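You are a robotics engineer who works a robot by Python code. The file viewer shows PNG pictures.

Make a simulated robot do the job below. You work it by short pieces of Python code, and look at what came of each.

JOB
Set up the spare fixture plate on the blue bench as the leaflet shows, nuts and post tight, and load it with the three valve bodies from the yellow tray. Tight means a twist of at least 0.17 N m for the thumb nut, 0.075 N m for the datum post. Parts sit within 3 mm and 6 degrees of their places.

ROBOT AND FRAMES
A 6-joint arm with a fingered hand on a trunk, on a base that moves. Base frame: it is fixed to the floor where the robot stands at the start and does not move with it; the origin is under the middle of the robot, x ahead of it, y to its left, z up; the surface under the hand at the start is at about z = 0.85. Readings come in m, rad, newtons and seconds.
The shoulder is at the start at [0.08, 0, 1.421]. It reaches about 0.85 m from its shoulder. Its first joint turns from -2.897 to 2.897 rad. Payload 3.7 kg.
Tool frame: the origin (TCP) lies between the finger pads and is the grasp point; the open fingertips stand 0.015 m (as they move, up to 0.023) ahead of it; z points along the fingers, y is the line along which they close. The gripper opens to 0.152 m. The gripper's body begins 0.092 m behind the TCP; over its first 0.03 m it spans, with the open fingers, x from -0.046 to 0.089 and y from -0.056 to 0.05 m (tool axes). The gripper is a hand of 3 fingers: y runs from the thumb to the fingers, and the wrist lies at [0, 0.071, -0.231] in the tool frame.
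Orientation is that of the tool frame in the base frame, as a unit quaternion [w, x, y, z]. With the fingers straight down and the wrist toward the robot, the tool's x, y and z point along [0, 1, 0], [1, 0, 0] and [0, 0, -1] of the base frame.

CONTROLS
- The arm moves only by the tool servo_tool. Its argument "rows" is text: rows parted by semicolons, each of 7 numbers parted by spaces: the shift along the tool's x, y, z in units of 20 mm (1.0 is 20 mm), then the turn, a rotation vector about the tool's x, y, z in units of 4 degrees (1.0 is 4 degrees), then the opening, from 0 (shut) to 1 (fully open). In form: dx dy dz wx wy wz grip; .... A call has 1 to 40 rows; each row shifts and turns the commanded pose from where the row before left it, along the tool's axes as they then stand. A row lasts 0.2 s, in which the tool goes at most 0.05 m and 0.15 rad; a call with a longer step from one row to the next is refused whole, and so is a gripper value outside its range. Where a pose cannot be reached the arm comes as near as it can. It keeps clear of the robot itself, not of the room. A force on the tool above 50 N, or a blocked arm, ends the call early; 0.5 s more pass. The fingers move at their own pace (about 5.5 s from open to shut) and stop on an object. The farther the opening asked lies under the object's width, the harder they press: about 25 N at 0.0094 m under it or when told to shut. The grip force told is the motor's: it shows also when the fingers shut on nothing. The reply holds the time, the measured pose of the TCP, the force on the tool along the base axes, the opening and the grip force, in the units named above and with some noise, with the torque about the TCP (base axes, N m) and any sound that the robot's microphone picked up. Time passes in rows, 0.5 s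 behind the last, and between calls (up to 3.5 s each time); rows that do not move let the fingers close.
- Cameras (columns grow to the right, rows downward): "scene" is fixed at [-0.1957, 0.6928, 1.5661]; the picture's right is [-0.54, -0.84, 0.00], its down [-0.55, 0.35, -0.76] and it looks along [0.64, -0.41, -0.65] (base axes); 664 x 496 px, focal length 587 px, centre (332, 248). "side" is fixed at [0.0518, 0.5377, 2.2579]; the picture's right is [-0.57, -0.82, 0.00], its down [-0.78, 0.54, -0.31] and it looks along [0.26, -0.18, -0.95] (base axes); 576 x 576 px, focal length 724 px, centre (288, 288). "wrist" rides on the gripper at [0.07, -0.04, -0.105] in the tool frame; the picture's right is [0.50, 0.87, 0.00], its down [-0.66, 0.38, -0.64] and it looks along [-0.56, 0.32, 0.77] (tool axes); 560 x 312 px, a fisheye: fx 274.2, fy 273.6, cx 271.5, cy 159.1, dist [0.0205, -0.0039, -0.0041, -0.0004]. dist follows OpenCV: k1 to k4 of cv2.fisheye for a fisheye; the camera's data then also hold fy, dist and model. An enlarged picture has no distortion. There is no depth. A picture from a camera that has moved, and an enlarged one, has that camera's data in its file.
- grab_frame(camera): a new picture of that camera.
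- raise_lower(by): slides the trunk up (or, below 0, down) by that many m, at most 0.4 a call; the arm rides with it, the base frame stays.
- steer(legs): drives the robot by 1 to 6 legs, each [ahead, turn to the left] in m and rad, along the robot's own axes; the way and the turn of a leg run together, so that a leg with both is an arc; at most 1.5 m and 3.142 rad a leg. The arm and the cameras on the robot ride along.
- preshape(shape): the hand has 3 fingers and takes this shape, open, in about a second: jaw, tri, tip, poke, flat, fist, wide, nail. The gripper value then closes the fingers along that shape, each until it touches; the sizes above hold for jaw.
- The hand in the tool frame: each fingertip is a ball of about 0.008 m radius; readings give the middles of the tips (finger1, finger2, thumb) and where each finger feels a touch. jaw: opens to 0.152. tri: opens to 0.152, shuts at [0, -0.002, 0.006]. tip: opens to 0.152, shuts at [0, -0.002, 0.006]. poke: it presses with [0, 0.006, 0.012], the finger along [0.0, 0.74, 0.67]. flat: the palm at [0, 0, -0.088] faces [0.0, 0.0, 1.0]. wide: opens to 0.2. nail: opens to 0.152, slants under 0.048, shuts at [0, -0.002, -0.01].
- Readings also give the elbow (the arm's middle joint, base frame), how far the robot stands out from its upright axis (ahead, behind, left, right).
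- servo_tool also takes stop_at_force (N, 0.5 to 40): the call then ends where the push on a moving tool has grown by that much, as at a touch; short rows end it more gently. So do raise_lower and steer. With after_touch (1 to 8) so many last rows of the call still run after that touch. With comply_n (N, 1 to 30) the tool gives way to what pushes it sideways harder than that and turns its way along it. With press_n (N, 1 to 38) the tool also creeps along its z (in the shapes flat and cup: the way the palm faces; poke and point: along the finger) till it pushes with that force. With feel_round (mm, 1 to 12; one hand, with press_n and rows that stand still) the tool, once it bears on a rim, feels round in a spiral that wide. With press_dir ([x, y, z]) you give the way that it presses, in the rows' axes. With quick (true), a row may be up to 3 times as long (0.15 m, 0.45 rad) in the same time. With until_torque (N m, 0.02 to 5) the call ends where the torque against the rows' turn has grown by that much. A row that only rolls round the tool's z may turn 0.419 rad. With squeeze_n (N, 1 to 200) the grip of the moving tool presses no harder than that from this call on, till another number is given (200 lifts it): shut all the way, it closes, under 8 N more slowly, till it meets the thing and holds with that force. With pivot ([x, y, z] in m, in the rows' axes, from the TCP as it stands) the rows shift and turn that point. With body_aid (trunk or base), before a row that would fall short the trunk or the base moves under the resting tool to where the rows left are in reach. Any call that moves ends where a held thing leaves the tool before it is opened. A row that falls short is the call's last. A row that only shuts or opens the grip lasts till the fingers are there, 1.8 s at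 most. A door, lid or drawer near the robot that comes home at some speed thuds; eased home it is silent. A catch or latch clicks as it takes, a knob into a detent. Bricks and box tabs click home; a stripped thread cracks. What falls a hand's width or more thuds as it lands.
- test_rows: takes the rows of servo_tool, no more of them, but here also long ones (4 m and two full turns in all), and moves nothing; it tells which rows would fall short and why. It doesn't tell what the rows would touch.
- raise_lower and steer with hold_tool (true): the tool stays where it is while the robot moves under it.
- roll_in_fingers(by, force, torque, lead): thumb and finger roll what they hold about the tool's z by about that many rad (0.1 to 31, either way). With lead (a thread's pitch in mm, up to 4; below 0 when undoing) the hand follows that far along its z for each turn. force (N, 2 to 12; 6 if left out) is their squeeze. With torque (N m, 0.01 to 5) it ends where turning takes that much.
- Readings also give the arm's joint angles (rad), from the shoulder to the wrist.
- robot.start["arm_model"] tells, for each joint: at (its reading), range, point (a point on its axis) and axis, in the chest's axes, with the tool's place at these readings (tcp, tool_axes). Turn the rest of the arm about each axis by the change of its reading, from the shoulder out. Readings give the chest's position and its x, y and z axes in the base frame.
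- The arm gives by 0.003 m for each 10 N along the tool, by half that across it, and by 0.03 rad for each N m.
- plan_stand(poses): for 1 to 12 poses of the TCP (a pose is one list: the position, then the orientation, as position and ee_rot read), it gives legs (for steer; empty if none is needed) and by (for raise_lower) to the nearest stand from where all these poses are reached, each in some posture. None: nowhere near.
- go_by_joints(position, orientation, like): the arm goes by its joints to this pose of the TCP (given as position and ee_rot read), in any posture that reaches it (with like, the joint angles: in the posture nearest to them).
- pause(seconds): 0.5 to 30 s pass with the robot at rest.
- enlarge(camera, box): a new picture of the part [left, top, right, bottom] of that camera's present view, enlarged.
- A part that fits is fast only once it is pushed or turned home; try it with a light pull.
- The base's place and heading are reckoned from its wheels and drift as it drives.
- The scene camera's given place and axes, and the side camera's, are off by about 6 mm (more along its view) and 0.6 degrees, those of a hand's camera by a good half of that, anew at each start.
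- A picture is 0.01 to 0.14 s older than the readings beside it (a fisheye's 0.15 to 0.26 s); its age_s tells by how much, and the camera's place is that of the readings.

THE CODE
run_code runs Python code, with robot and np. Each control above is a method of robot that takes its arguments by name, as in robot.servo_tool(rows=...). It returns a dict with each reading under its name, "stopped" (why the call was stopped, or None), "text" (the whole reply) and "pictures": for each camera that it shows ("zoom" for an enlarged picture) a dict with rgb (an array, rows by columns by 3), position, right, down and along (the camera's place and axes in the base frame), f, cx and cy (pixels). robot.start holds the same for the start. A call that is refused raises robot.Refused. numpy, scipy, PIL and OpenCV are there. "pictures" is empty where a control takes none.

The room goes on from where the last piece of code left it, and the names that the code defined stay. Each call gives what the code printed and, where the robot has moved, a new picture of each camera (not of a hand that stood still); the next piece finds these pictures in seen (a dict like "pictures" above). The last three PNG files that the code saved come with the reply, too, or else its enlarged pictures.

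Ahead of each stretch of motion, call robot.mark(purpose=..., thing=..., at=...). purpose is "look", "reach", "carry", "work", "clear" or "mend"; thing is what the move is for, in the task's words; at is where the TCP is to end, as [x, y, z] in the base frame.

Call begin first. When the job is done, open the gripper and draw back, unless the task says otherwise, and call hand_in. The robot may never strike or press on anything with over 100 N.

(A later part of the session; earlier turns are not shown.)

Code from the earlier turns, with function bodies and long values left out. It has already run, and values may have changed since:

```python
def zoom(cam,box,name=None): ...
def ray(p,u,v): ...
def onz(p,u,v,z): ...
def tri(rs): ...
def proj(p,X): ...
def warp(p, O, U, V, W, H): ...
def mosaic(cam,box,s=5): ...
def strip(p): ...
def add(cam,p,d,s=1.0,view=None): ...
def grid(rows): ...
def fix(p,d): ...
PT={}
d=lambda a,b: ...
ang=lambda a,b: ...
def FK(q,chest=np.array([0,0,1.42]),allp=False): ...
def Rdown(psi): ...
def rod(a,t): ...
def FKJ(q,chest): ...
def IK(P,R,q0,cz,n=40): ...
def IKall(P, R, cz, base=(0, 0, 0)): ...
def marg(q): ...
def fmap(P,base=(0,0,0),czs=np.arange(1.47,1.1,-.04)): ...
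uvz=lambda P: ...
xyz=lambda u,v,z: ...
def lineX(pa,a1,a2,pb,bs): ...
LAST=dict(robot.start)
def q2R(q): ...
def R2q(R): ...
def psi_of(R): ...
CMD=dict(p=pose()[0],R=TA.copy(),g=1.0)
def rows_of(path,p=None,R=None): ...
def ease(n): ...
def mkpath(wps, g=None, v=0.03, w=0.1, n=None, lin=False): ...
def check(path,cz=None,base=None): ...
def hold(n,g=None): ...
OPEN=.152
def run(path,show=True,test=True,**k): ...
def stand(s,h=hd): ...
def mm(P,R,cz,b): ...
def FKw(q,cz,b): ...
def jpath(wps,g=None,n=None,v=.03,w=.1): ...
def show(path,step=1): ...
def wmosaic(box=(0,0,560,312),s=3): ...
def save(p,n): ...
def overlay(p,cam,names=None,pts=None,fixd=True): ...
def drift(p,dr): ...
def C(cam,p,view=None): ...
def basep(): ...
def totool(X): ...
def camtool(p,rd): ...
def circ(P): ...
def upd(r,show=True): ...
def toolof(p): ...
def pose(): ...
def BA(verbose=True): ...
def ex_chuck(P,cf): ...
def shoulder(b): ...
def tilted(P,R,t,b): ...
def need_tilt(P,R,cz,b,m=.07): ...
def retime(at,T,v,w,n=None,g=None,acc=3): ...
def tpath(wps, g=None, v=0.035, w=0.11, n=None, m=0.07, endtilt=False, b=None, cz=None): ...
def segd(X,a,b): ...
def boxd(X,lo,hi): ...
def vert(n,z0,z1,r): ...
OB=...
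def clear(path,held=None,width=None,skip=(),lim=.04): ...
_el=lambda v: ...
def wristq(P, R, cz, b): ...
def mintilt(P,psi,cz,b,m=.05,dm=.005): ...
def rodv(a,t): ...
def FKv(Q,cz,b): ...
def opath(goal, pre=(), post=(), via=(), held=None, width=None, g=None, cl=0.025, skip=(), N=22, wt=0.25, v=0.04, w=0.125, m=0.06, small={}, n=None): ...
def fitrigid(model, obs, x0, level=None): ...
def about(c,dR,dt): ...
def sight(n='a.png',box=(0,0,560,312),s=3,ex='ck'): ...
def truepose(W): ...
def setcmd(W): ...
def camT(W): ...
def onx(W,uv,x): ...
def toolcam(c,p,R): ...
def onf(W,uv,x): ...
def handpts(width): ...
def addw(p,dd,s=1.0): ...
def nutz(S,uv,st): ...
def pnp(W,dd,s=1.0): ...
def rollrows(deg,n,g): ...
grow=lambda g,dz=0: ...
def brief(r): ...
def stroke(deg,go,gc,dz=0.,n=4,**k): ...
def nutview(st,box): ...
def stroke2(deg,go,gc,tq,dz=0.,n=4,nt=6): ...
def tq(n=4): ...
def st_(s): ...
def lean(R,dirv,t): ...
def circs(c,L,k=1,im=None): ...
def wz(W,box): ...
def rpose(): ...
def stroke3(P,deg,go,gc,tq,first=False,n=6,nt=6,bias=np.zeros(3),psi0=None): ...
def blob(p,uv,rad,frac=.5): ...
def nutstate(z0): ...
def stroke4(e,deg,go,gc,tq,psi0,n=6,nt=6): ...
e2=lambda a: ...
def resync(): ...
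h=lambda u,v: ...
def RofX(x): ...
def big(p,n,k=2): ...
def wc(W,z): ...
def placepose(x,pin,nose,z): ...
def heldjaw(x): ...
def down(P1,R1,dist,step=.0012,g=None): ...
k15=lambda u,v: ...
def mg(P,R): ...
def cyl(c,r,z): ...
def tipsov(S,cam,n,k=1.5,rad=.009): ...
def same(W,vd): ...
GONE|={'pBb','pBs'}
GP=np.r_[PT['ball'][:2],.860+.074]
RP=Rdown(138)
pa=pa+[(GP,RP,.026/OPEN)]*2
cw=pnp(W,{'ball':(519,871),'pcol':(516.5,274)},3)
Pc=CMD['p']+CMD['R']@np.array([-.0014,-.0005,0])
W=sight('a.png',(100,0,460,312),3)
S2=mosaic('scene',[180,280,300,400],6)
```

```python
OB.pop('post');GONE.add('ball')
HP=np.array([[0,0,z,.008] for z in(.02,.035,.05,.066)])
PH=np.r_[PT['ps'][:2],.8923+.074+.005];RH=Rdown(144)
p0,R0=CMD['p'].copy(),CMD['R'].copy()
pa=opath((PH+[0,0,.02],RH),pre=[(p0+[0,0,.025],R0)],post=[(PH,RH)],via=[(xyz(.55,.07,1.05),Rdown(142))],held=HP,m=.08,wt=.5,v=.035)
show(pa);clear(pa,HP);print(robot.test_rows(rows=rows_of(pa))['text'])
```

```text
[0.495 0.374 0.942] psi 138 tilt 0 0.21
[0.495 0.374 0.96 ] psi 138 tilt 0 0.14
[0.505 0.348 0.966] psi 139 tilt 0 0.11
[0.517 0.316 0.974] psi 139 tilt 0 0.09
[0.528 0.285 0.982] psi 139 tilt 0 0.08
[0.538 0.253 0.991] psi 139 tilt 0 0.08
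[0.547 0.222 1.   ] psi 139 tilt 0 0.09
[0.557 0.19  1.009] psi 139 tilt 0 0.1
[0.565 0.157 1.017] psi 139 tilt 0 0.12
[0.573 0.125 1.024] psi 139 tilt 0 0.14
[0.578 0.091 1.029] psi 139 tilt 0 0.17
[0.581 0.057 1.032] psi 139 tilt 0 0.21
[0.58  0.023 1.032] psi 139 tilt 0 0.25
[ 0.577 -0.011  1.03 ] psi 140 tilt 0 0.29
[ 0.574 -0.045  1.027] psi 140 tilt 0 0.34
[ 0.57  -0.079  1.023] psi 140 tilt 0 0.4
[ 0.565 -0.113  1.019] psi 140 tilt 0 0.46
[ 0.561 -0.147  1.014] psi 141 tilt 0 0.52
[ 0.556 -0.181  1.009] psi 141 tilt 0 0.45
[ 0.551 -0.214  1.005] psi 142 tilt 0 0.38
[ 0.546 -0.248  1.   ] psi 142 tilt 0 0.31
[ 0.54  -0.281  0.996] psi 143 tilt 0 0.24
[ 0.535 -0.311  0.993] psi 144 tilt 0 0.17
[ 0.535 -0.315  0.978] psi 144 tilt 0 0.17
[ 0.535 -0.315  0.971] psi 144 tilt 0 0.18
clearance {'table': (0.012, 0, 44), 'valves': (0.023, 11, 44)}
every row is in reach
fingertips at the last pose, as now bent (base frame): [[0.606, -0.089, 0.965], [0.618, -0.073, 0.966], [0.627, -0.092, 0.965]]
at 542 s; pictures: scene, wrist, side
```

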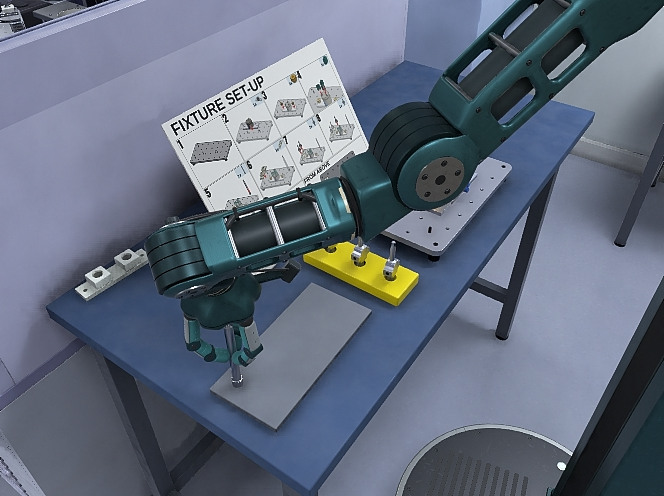

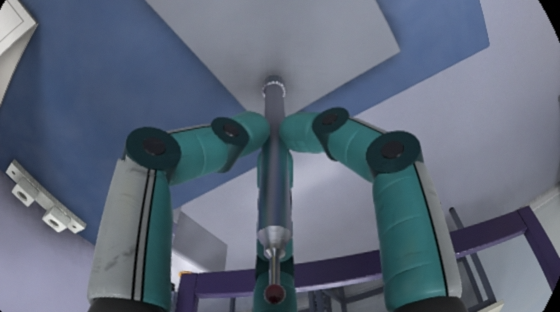

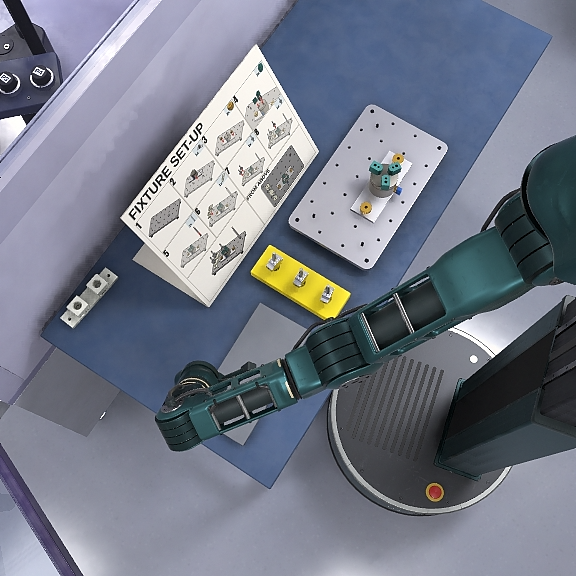

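```python
pa=[(P+[0,0,.002*min(1,i/10)],R,g) for i,(P,R,g) in enumerate(pa)]
robot.mark(purpose='carry',thing='datum post',at=(PH-[0,0,.011]).tolist())
r=run(pa+pa[-1:]*2)
W=sight('a.png',(100,0,460,312),3)
S1=mosaic('scene',[400,80,480,170],6);big(S1,'b.png',2)
S3=mosaic('side',[345,85,415,155],6);big(S3,'c.png',2)
```

```text
t: 547.7
position: [0.6178, -0.0847, 0.9714]
wrist_force: [0.7, 0.1, -2.0]
mean force: [0.28, -0.1, -1.53]
torque: [-0.03, -0.02, -0.01]
grip_width: 0.0162
grip_force: 15.8
shape: tip
fingertips: [[0.0104, 0.0061, 0.004], [-0.0095, 0.006, 0.0048], [0.0003, -0.0131, 0.0036]]
touch: [[0.0049, 0.0034, 0.004], [-0.0052, 0.0019, 0.0044], [0.0003, -0.0064, 0.0036]]
joint angles: [0.946, 0.447, 0.0, 1.33, -0.204, -1.114, -2.824]
joints allow a turn about the tool's z of: [1.745, 0.0]
trunk travel left (down, up): [-0.836, 0.004]
pose err mm [ 3.37  1.51 -2.57] deg [0.33 0.22 0.04]
at 548 s; pictures: scene, wrist, side, a.png, b.png, c.png
```

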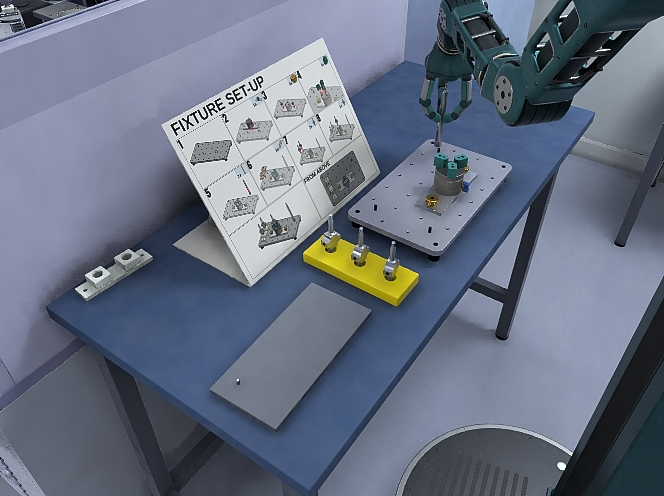

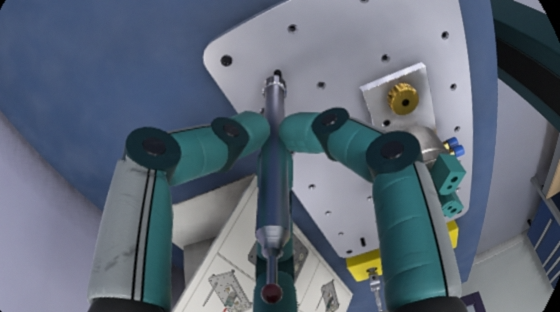

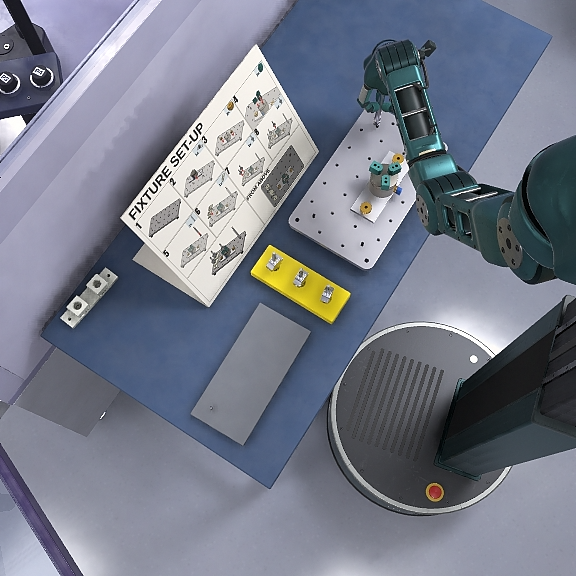

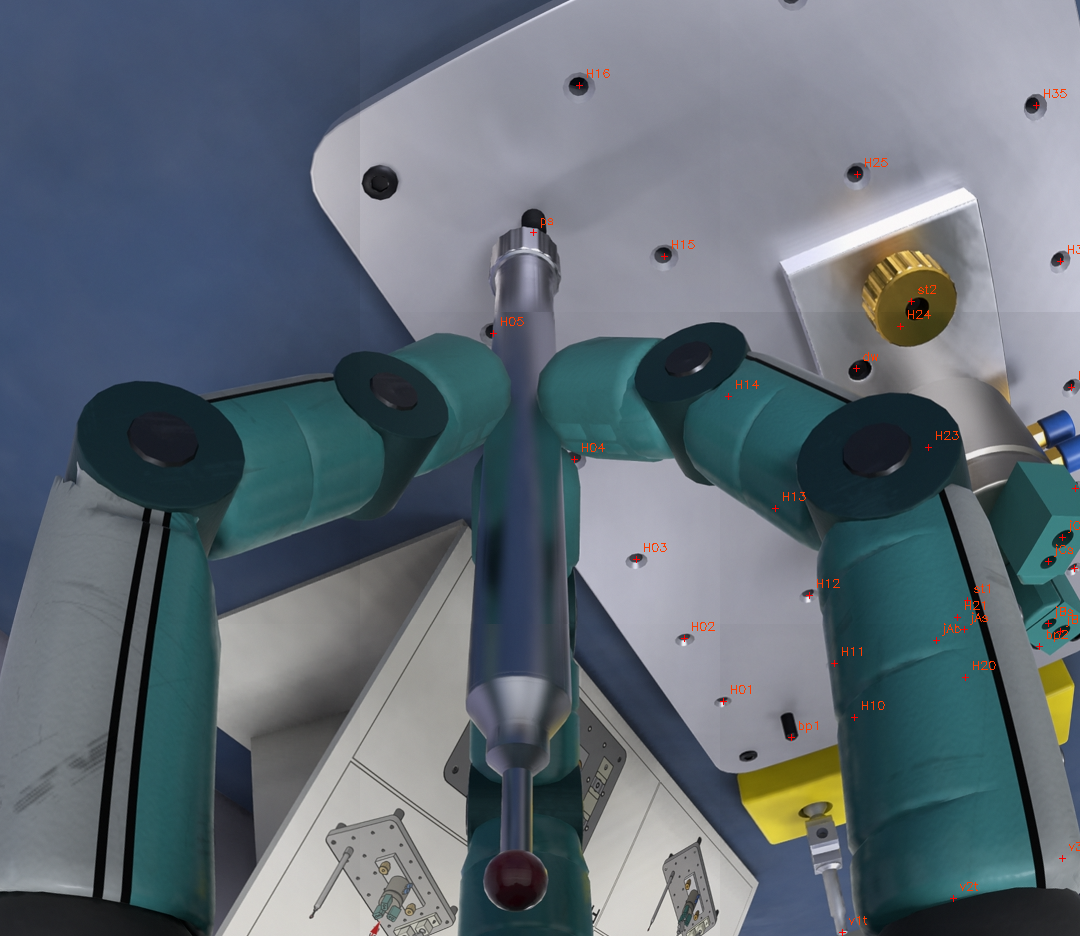

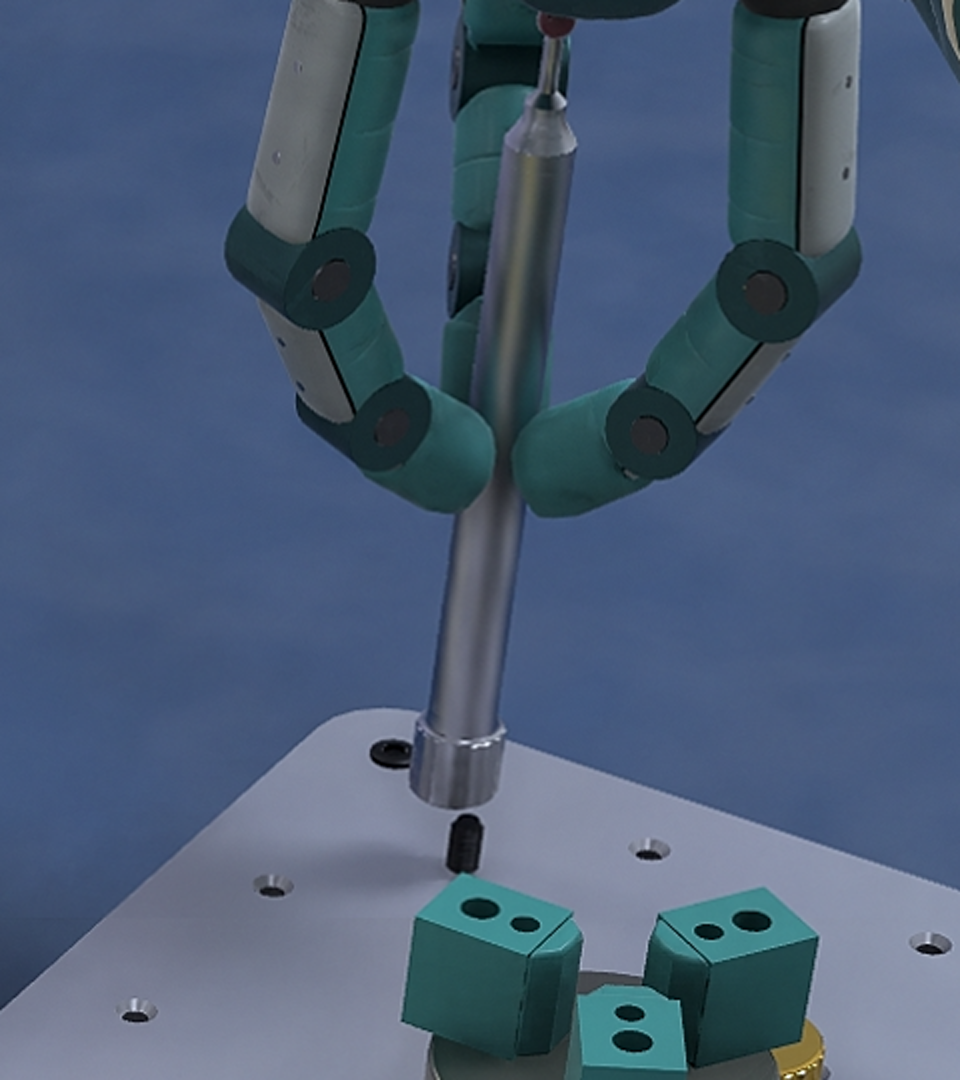

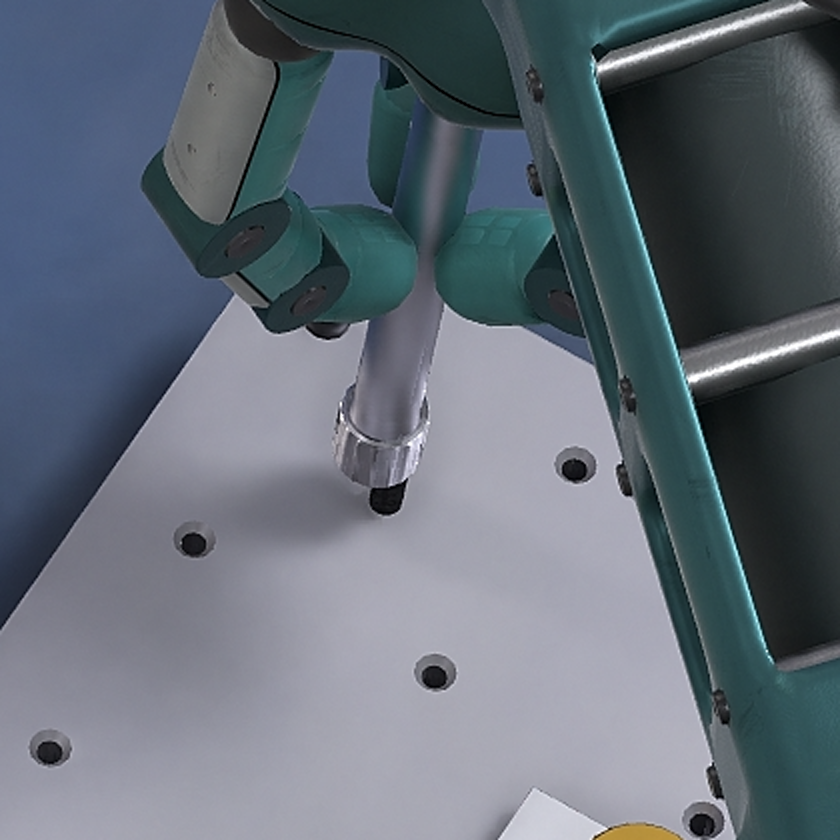

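```python
cw=pnp(W,{'H16':(579,87),'H15':(665,257),'H25':(857,175),'H35':(1035,106),'H03':(636,561),'H02':(684,640),'H01':(722,702),'jCb':(1062,539),'jCs':(1048,562)},3)
cs=C('scene',S1);cd=C('side',S3)
MP=dict(bot=np.zeros(3),col=np.array([0,0,.012]),sh=np.array([0,0,.1248]),ball=np.array([0,0,.1462]))
obs=[(cw,'ball',(516,879)),(cw,'col',(525,278)),(cw,'bot',(525,257)),(cw,'sh',(519,706)),(cs,'ball',h(555,21)),(cs,'col',h(461,724)),(cs,'bot',h(454,783)),(cs,'sh',h(540,140)),(cd,'col',h(385,413)),(cd,'bot',h(377,450))]
x,J=fitrigid(MP,obs,np.r_[PT['ps'],0,0,0]);print((J['bot']-PT['ps'])*1000,(J['ball']-PT['ps'])*1000)
print('tool',[ (CMD['R'].T@(J[k]-CMD['p'])*1000).round(1) for k in('bot','ball')])
L=[(J['bot'],.0078),(J['col'],.0078),(J['sh'],.006),(PT['ps'],.002),(np.r_[PT['ps'][:2],.8826],.003)]
save(circs(cs,L,2),'b.png');save(circs(cd,L,2),'c.png');z=wz(W,[245,55,305,105]);save(circs(z,L,2),'a.png')
```

```text
pnp max res 1.2 vd [ 0.     -0.0001  0.      0.0009  0.0007 -0.    ] tool [ 0.6176 -0.0875  0.9706] psi 144.07 z [-0.0044  0.0049 -1.    ]
fit res [ 0.1  1.3 -1.  -2.4 -0.8 -2.8 -0.4  1.4  2.3 -2.6 -0.8  3.9 -1.4  4.
  1.3 -1.6 -1.3  1.3 -1.5  1.6] tilt [1.31 0.85] yaw 0.0
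[2.3443 2.5855 5.6542] [  4.5255  -0.7455 151.8   ]
tool [array([-0.3,  1. , 72.7]), array([  0.9,  -1.8, -73.5])]
at 548 s; pictures: b.png, c.png, a.png
```

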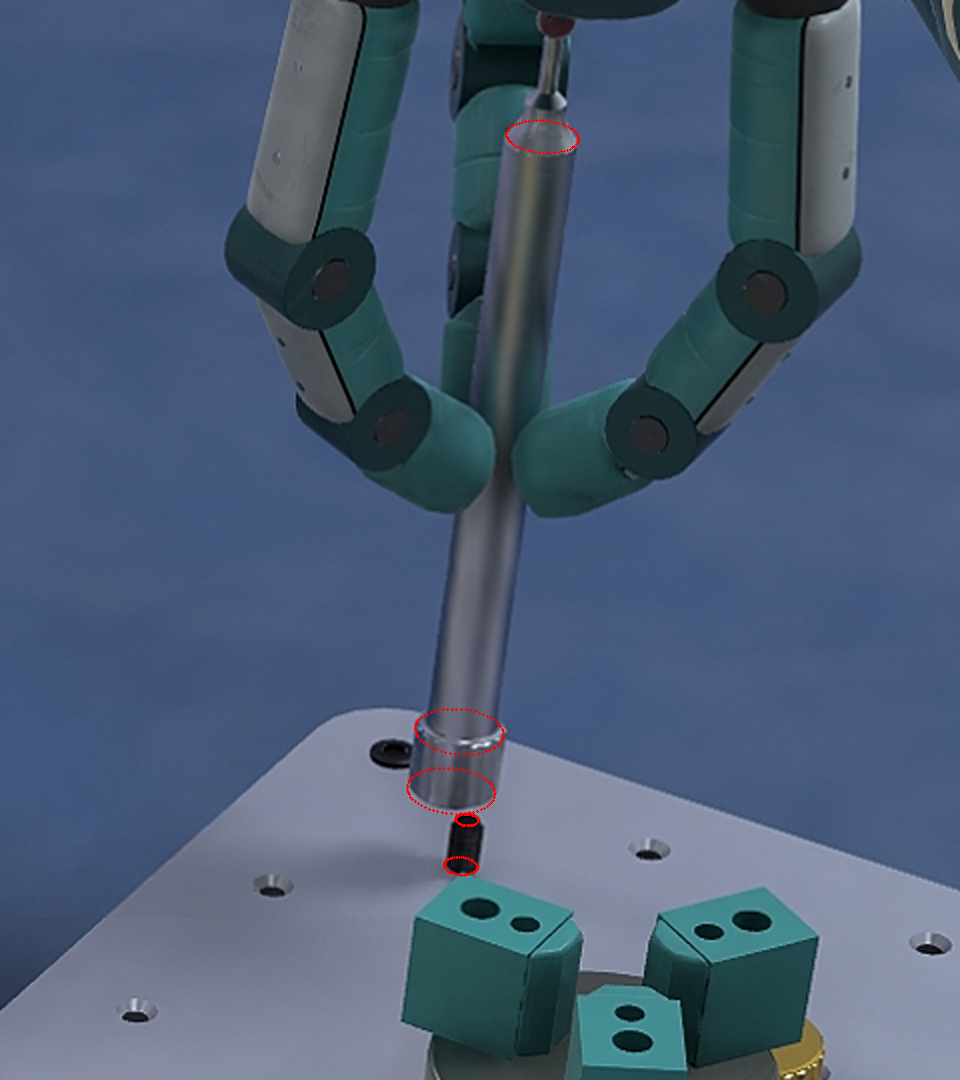

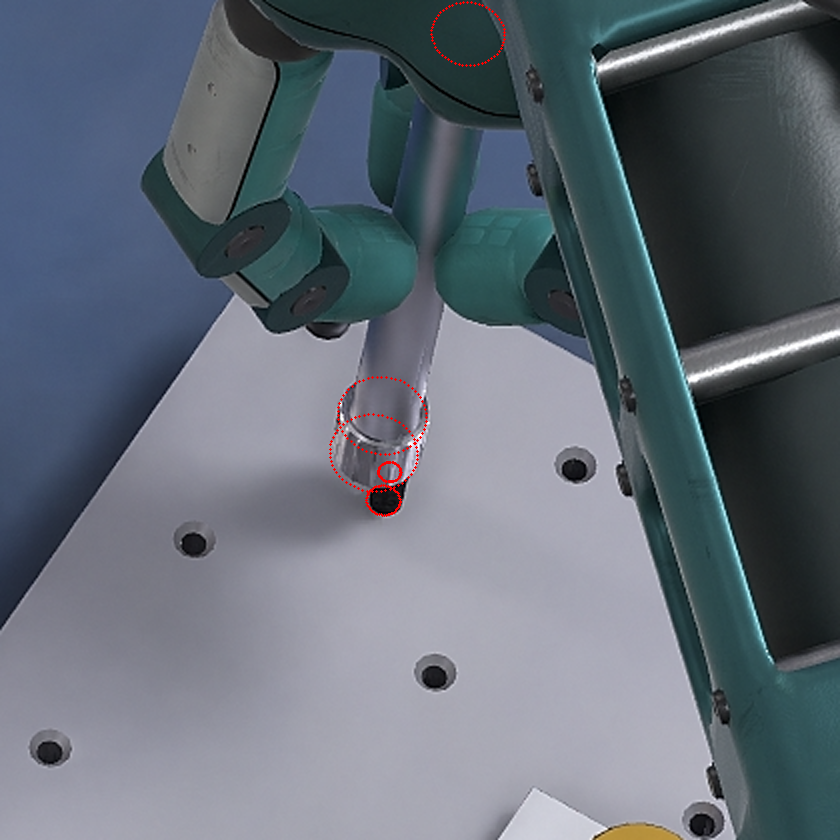

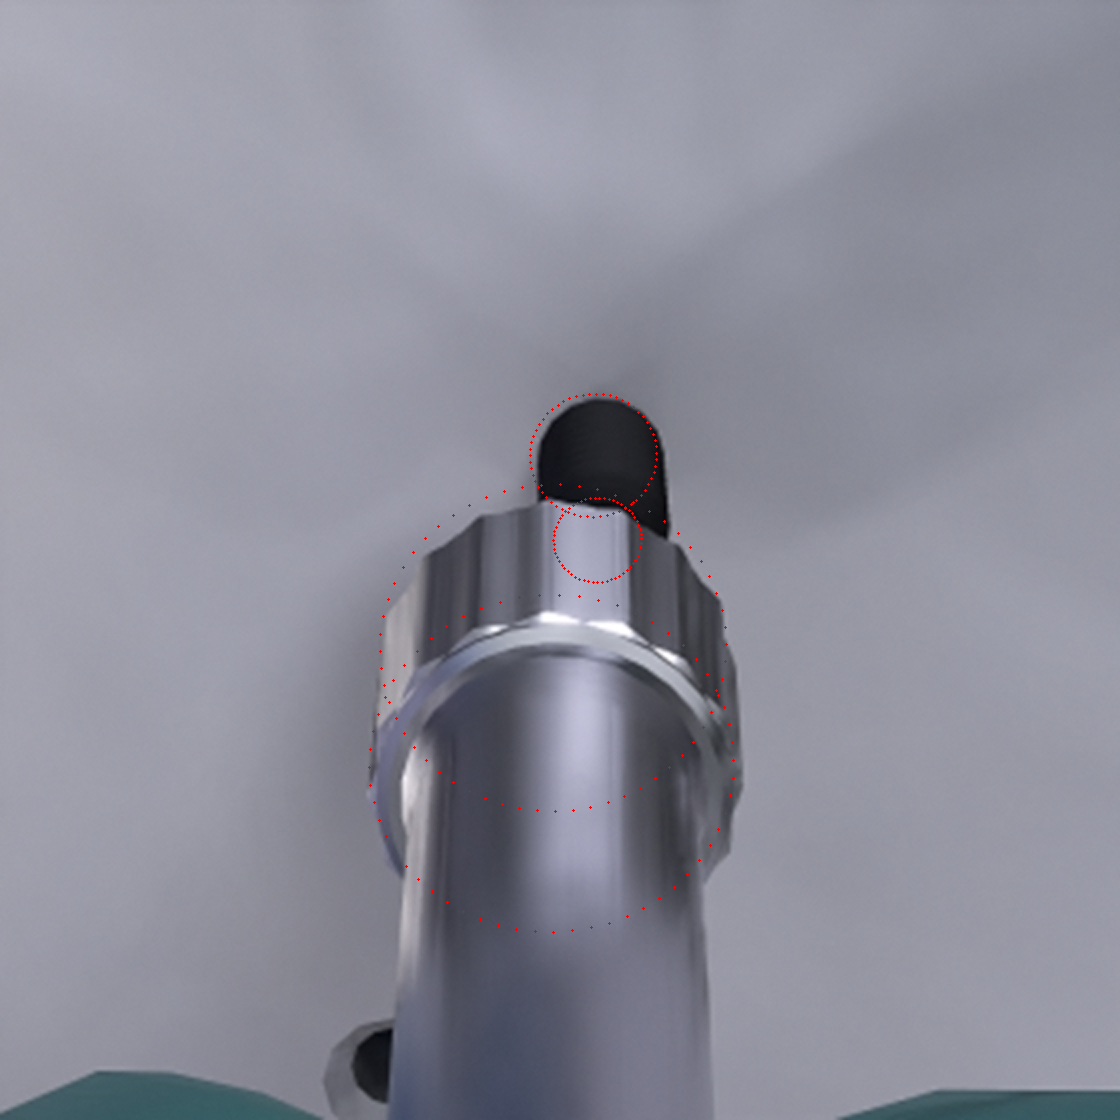

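```python
R1=Rdown(144);tb=CMD['R'].T@(J['bot']-CMD['p'])
P1=PT['ps']+[0,0,.0015]-R1@tb
pa=mkpath([(P1,R1)],n=2);r=run(pa+pa[-1:]*2)
W=sight('a.png',(100,0,460,312),3)
S1=mosaic('scene',[400,80,480,170],6);big(S1,'b.png',2)
S3=mosaic('side',[345,85,415,155],6);big(S3,'c.png',2)
```

```text
t: 549.0
position: [0.615, -0.0873, 0.9658]
wrist_force: [-0.3, -0.2, -2.1]
mean force: [0.16, -0.13, -1.17]
torque: [0.02, 0.0, 0.01]
grip_width: 0.0165
grip_force: 16.2
shape: tip
fingertips: [[0.0104, 0.0061, 0.004], [-0.0095, 0.006, 0.0048], [0.0003, -0.0131, 0.0036]]
touch: [[0.0047, 0.0034, 0.0042], [-0.0053, 0.0034, 0.0044], [0.0006, -0.0078, 0.0043]]
joint angles: [0.951, 0.436, 0.0, 1.326, -0.204, -1.091, -2.826]
joints allow a turn about the tool's z of: [1.745, 0.0]
trunk travel left (down, up): [-0.836, 0.004]
pose err mm [ 0.96 -1.26 -1.38] deg [ 0.04 -0.13  0.06]
at 549 s; pictures: scene, wrist, side, a.png, b.png, c.png
```

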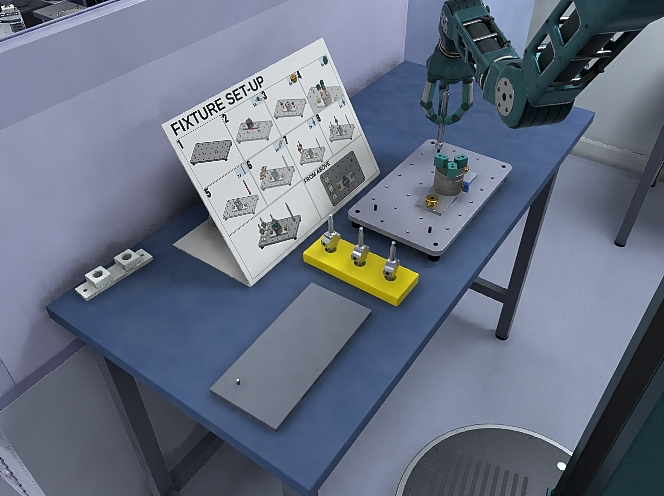

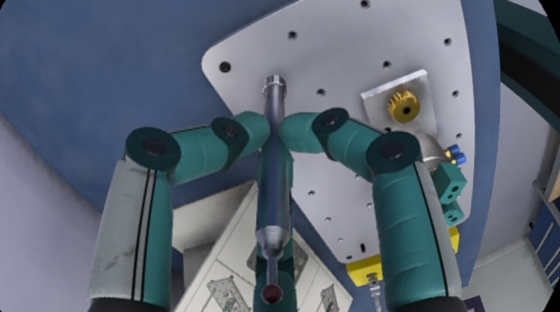

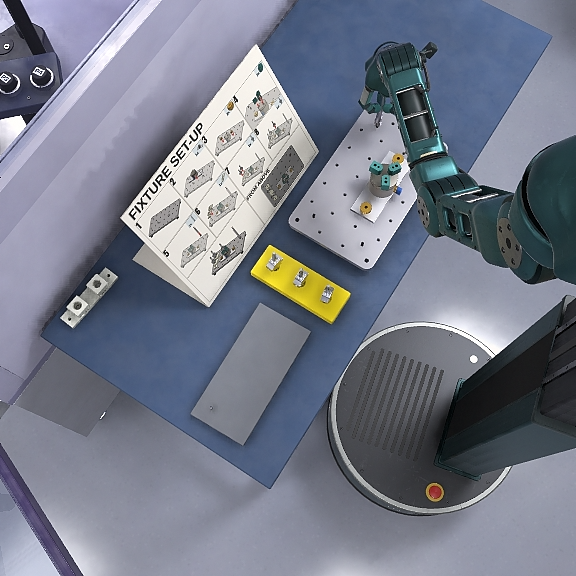

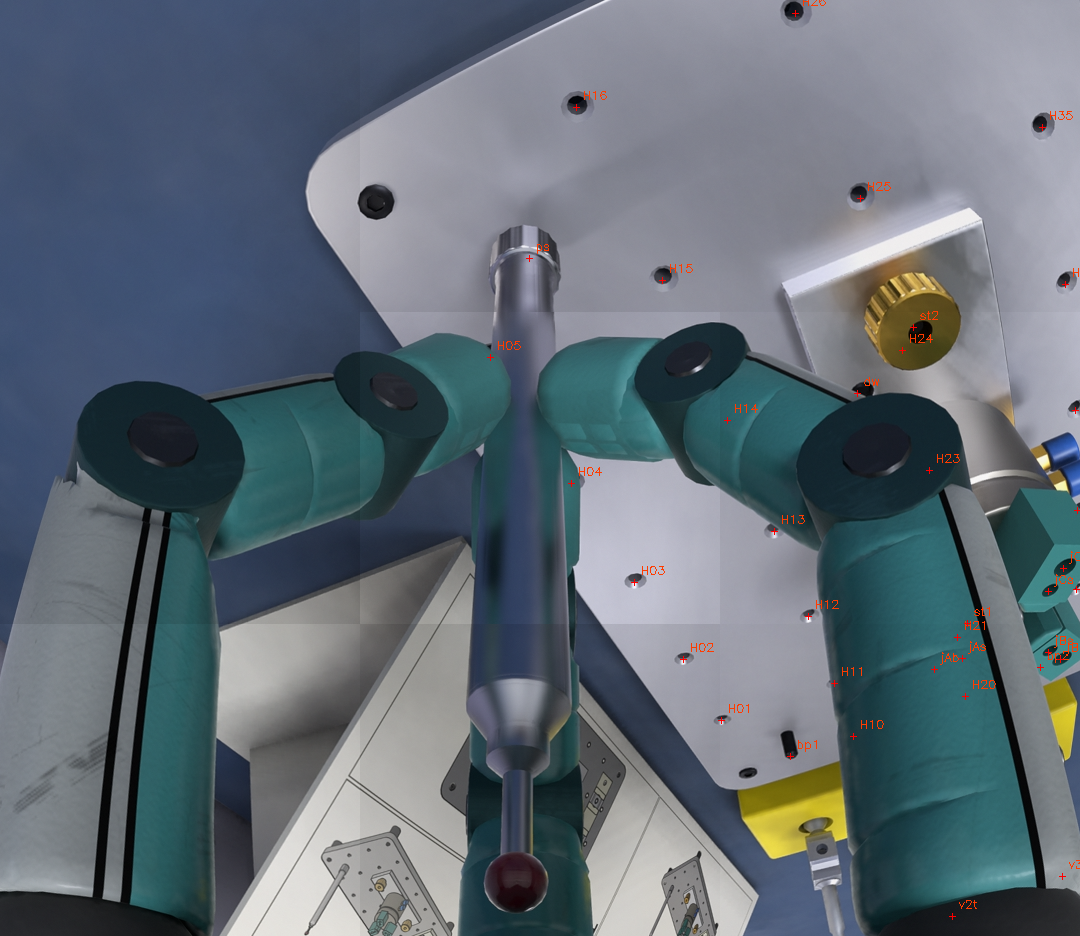

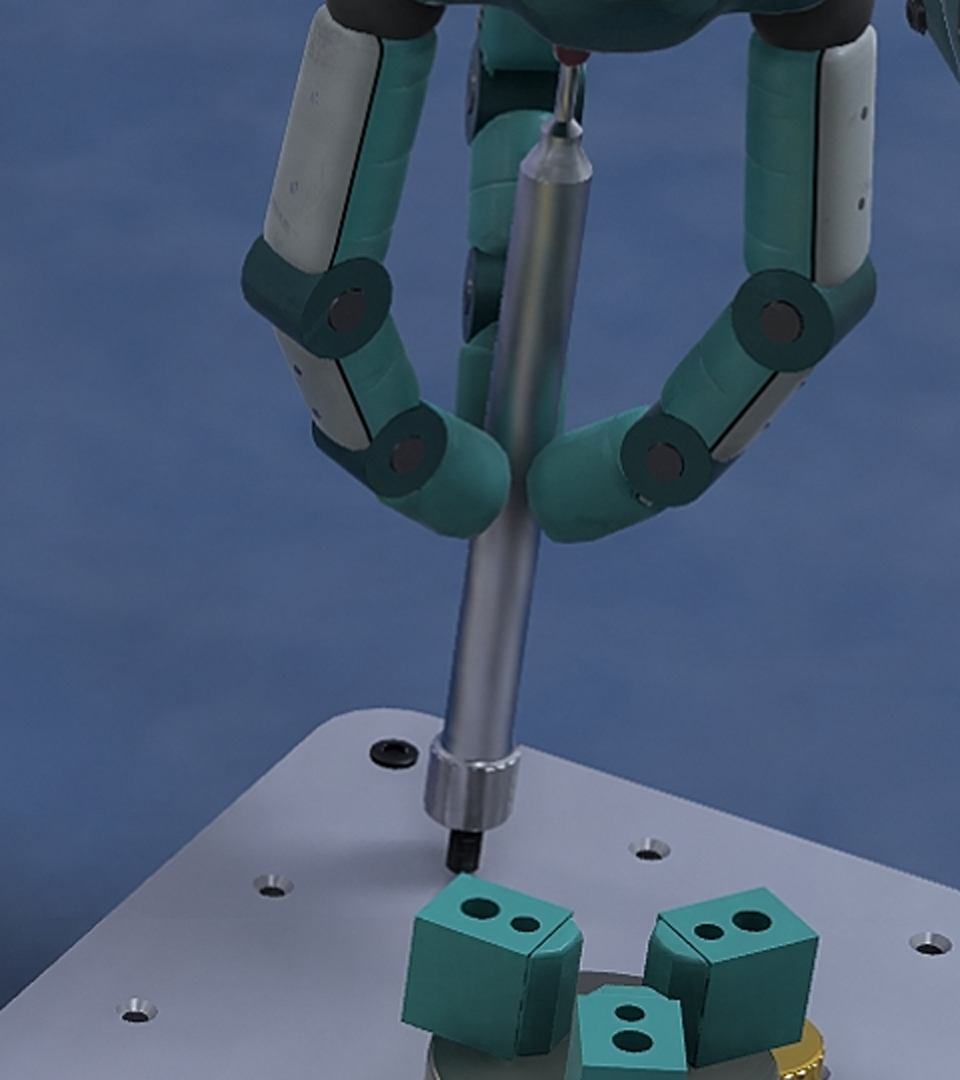

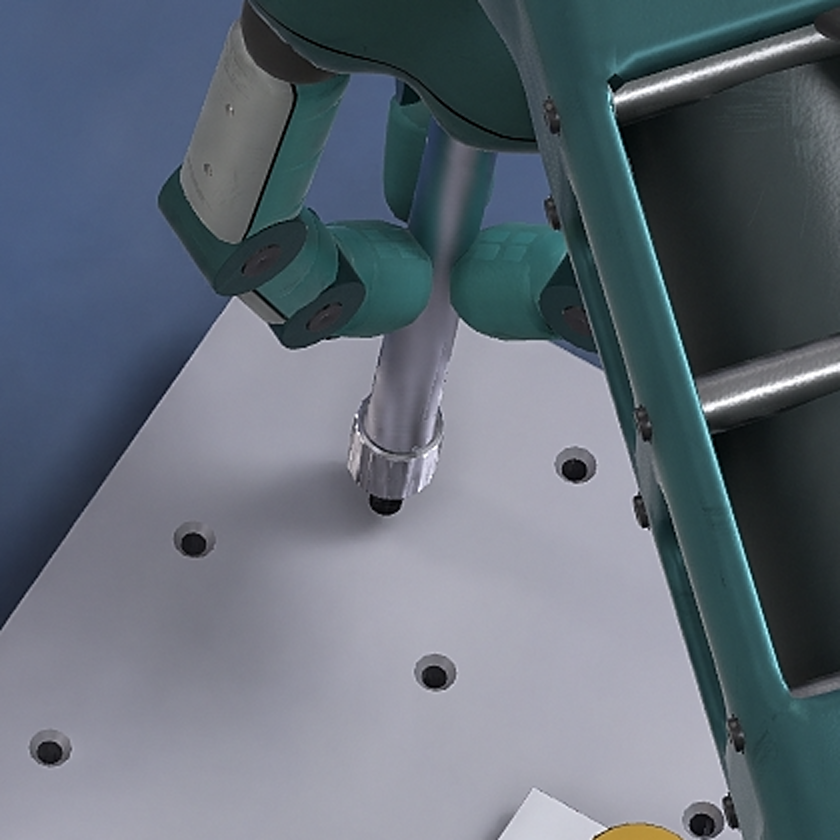

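```python
cw=pnp(W,{'H16':(577,106),'H15':(664,277),'H25':(860,195),'H35':(1042,125),'H26':(795,12),'H03':(635,580),'H02':(683,658),'H01':(722,720),'jCb':(1065,567),'jCs':(1050,591)},3)
cs=C('scene',S1);cd=C('side',S3)
obs=[(cw,'ball',(516,881)),(cw,'col',(525,277)),(cw,'bot',(525,256)),(cw,'sh',(519,708)),(cs,'col',h(476,748)),(cs,'bot',h(469,806)),(cs,'sh',h(556,169)),(cd,'col',h(400,425)),(cd,'bot',h(392,462))]
x,J=fitrigid(MP,obs,np.r_[PT['ps'],0,0,0]);print((J['bot']-PT['ps'])*1000,(J['ball']-PT['ps'])*1000)
print('tool',[ (CMD['R'].T@(J[k]-CMD['p'])*1000).round(1) for k in('bot','ball')])
# stud foot from the previous views
print(uvz(PT['ps'])-uvz(PT['H15']),uvz(PT['H05'])-uvz(PT['H15']),uvz(PT['H16'])-uvz(PT['H15']))
print((onz(cd,386,500,.8826)[:2]*0+onz(cd,*h(386,500),.8826)[:2]-PT['ps'][:2])*1000,(onz(cs,*h(462.5,866),.8826)-PT['ps'])*1000,(onz(z,*h(601,460),.8826)-PT['ps'])*1000)
```

```text
pnp max res 1.6 vd [ 0.      0.0004  0.0003 -0.0004 -0.0002  0.0001] tool [ 0.616  -0.0904  0.9652] psi 144.04 z [ 0.0023  0.0012 -1.    ]
fit res [ 0.1  1.5 -0.8 -1.3 -0.6 -1.6 -0.4  0.3 -0.3  3.  -1.1  3.4  2.9 -2.4
 -0.6  0.7 -1.   0.7] tilt [1.24 0.47] yaw 0.0
[ 1.1266 -0.8046  0.6608] [  2.336   -3.964  146.8217]
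tool [array([-0.2,  0.9, 72.2]), array([  1.3,  -2.1, -73.9])]
[ 0.0253 -0.025   0.0097] [0.05   0.0001 0.    ] [-0.     -0.0503 -0.0001]
[-0.1701 -0.4333] [-0.0947 -0.3148 -9.6645] [-0.3343  0.2183 -9.6645]
at 549 s; pictures: none, as the robot has not moved
```

```python
PT['ps']=PT['ps']+[-.0002,-.0002,0]
P1=CMD['p']+[-.0013,.0006,0];R1=CMD['R']
pa=[(P1,R1,CMD['g'])]+down(P1,R1,.011,step=.001)
r=run(pa,stop_at_force=3.5);upd(robot.pause(seconds=.5),False);brief(LAST)
W=sight('a.png',(100,0,460,312),3)
S1=mosaic('scene',[400,80,480,170],6);big(S1,'b.png',2)
S3=mosaic('side',[345,85,415,155],6);big(S3,'c.png',2)
```

```text
t: 552.2
position: [0.6143, -0.0854, 0.9584]
wrist_force: [-0.4, -0.2, 0.1]
torque: [0.03, 0.01, 0.02]
grip_width: 0.0165
grip_force: 15.6
shape: tip
fingertips: [[0.0104, 0.0061, 0.004], [-0.0095, 0.006, 0.0048], [0.0003, -0.0119, 0.0036]]
touch: [[0.0045, 0.0024, 0.0031], [-0.0048, 0.0035, 0.0033], [-0.0006, -0.007, 0.0046]]
joint angles: [0.949, 0.428, 0.0, 1.312, -0.208, -1.068, -2.819]
joints allow a turn about the tool's z of: [1.571, 0.0]
trunk travel left (down, up): [-0.836, 0.004]
stopped in row 13: the force on the tool changed by as much as was asked; the commanded pose now lies on the row's line, as far along as the tool got
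pose err mm [-0.79  0.06  4.83] deg [-0.11 -0.15  0.1 ]
STOPPED stopped in row 13: the force on the tool changed by as much as was asked; the commanded pose now lies on the row's line, as far along as the tool got
t 552.8 pos [0.6143, -0.0854, 0.9584] psi 144.4 F [-0.17, 0.58, 1.23] T [0.02, -0.01, 0.01] w 0.0165 16.4 None []
at 553 s; pictures: scene, wrist, side, a.png, b.png, c.png
```

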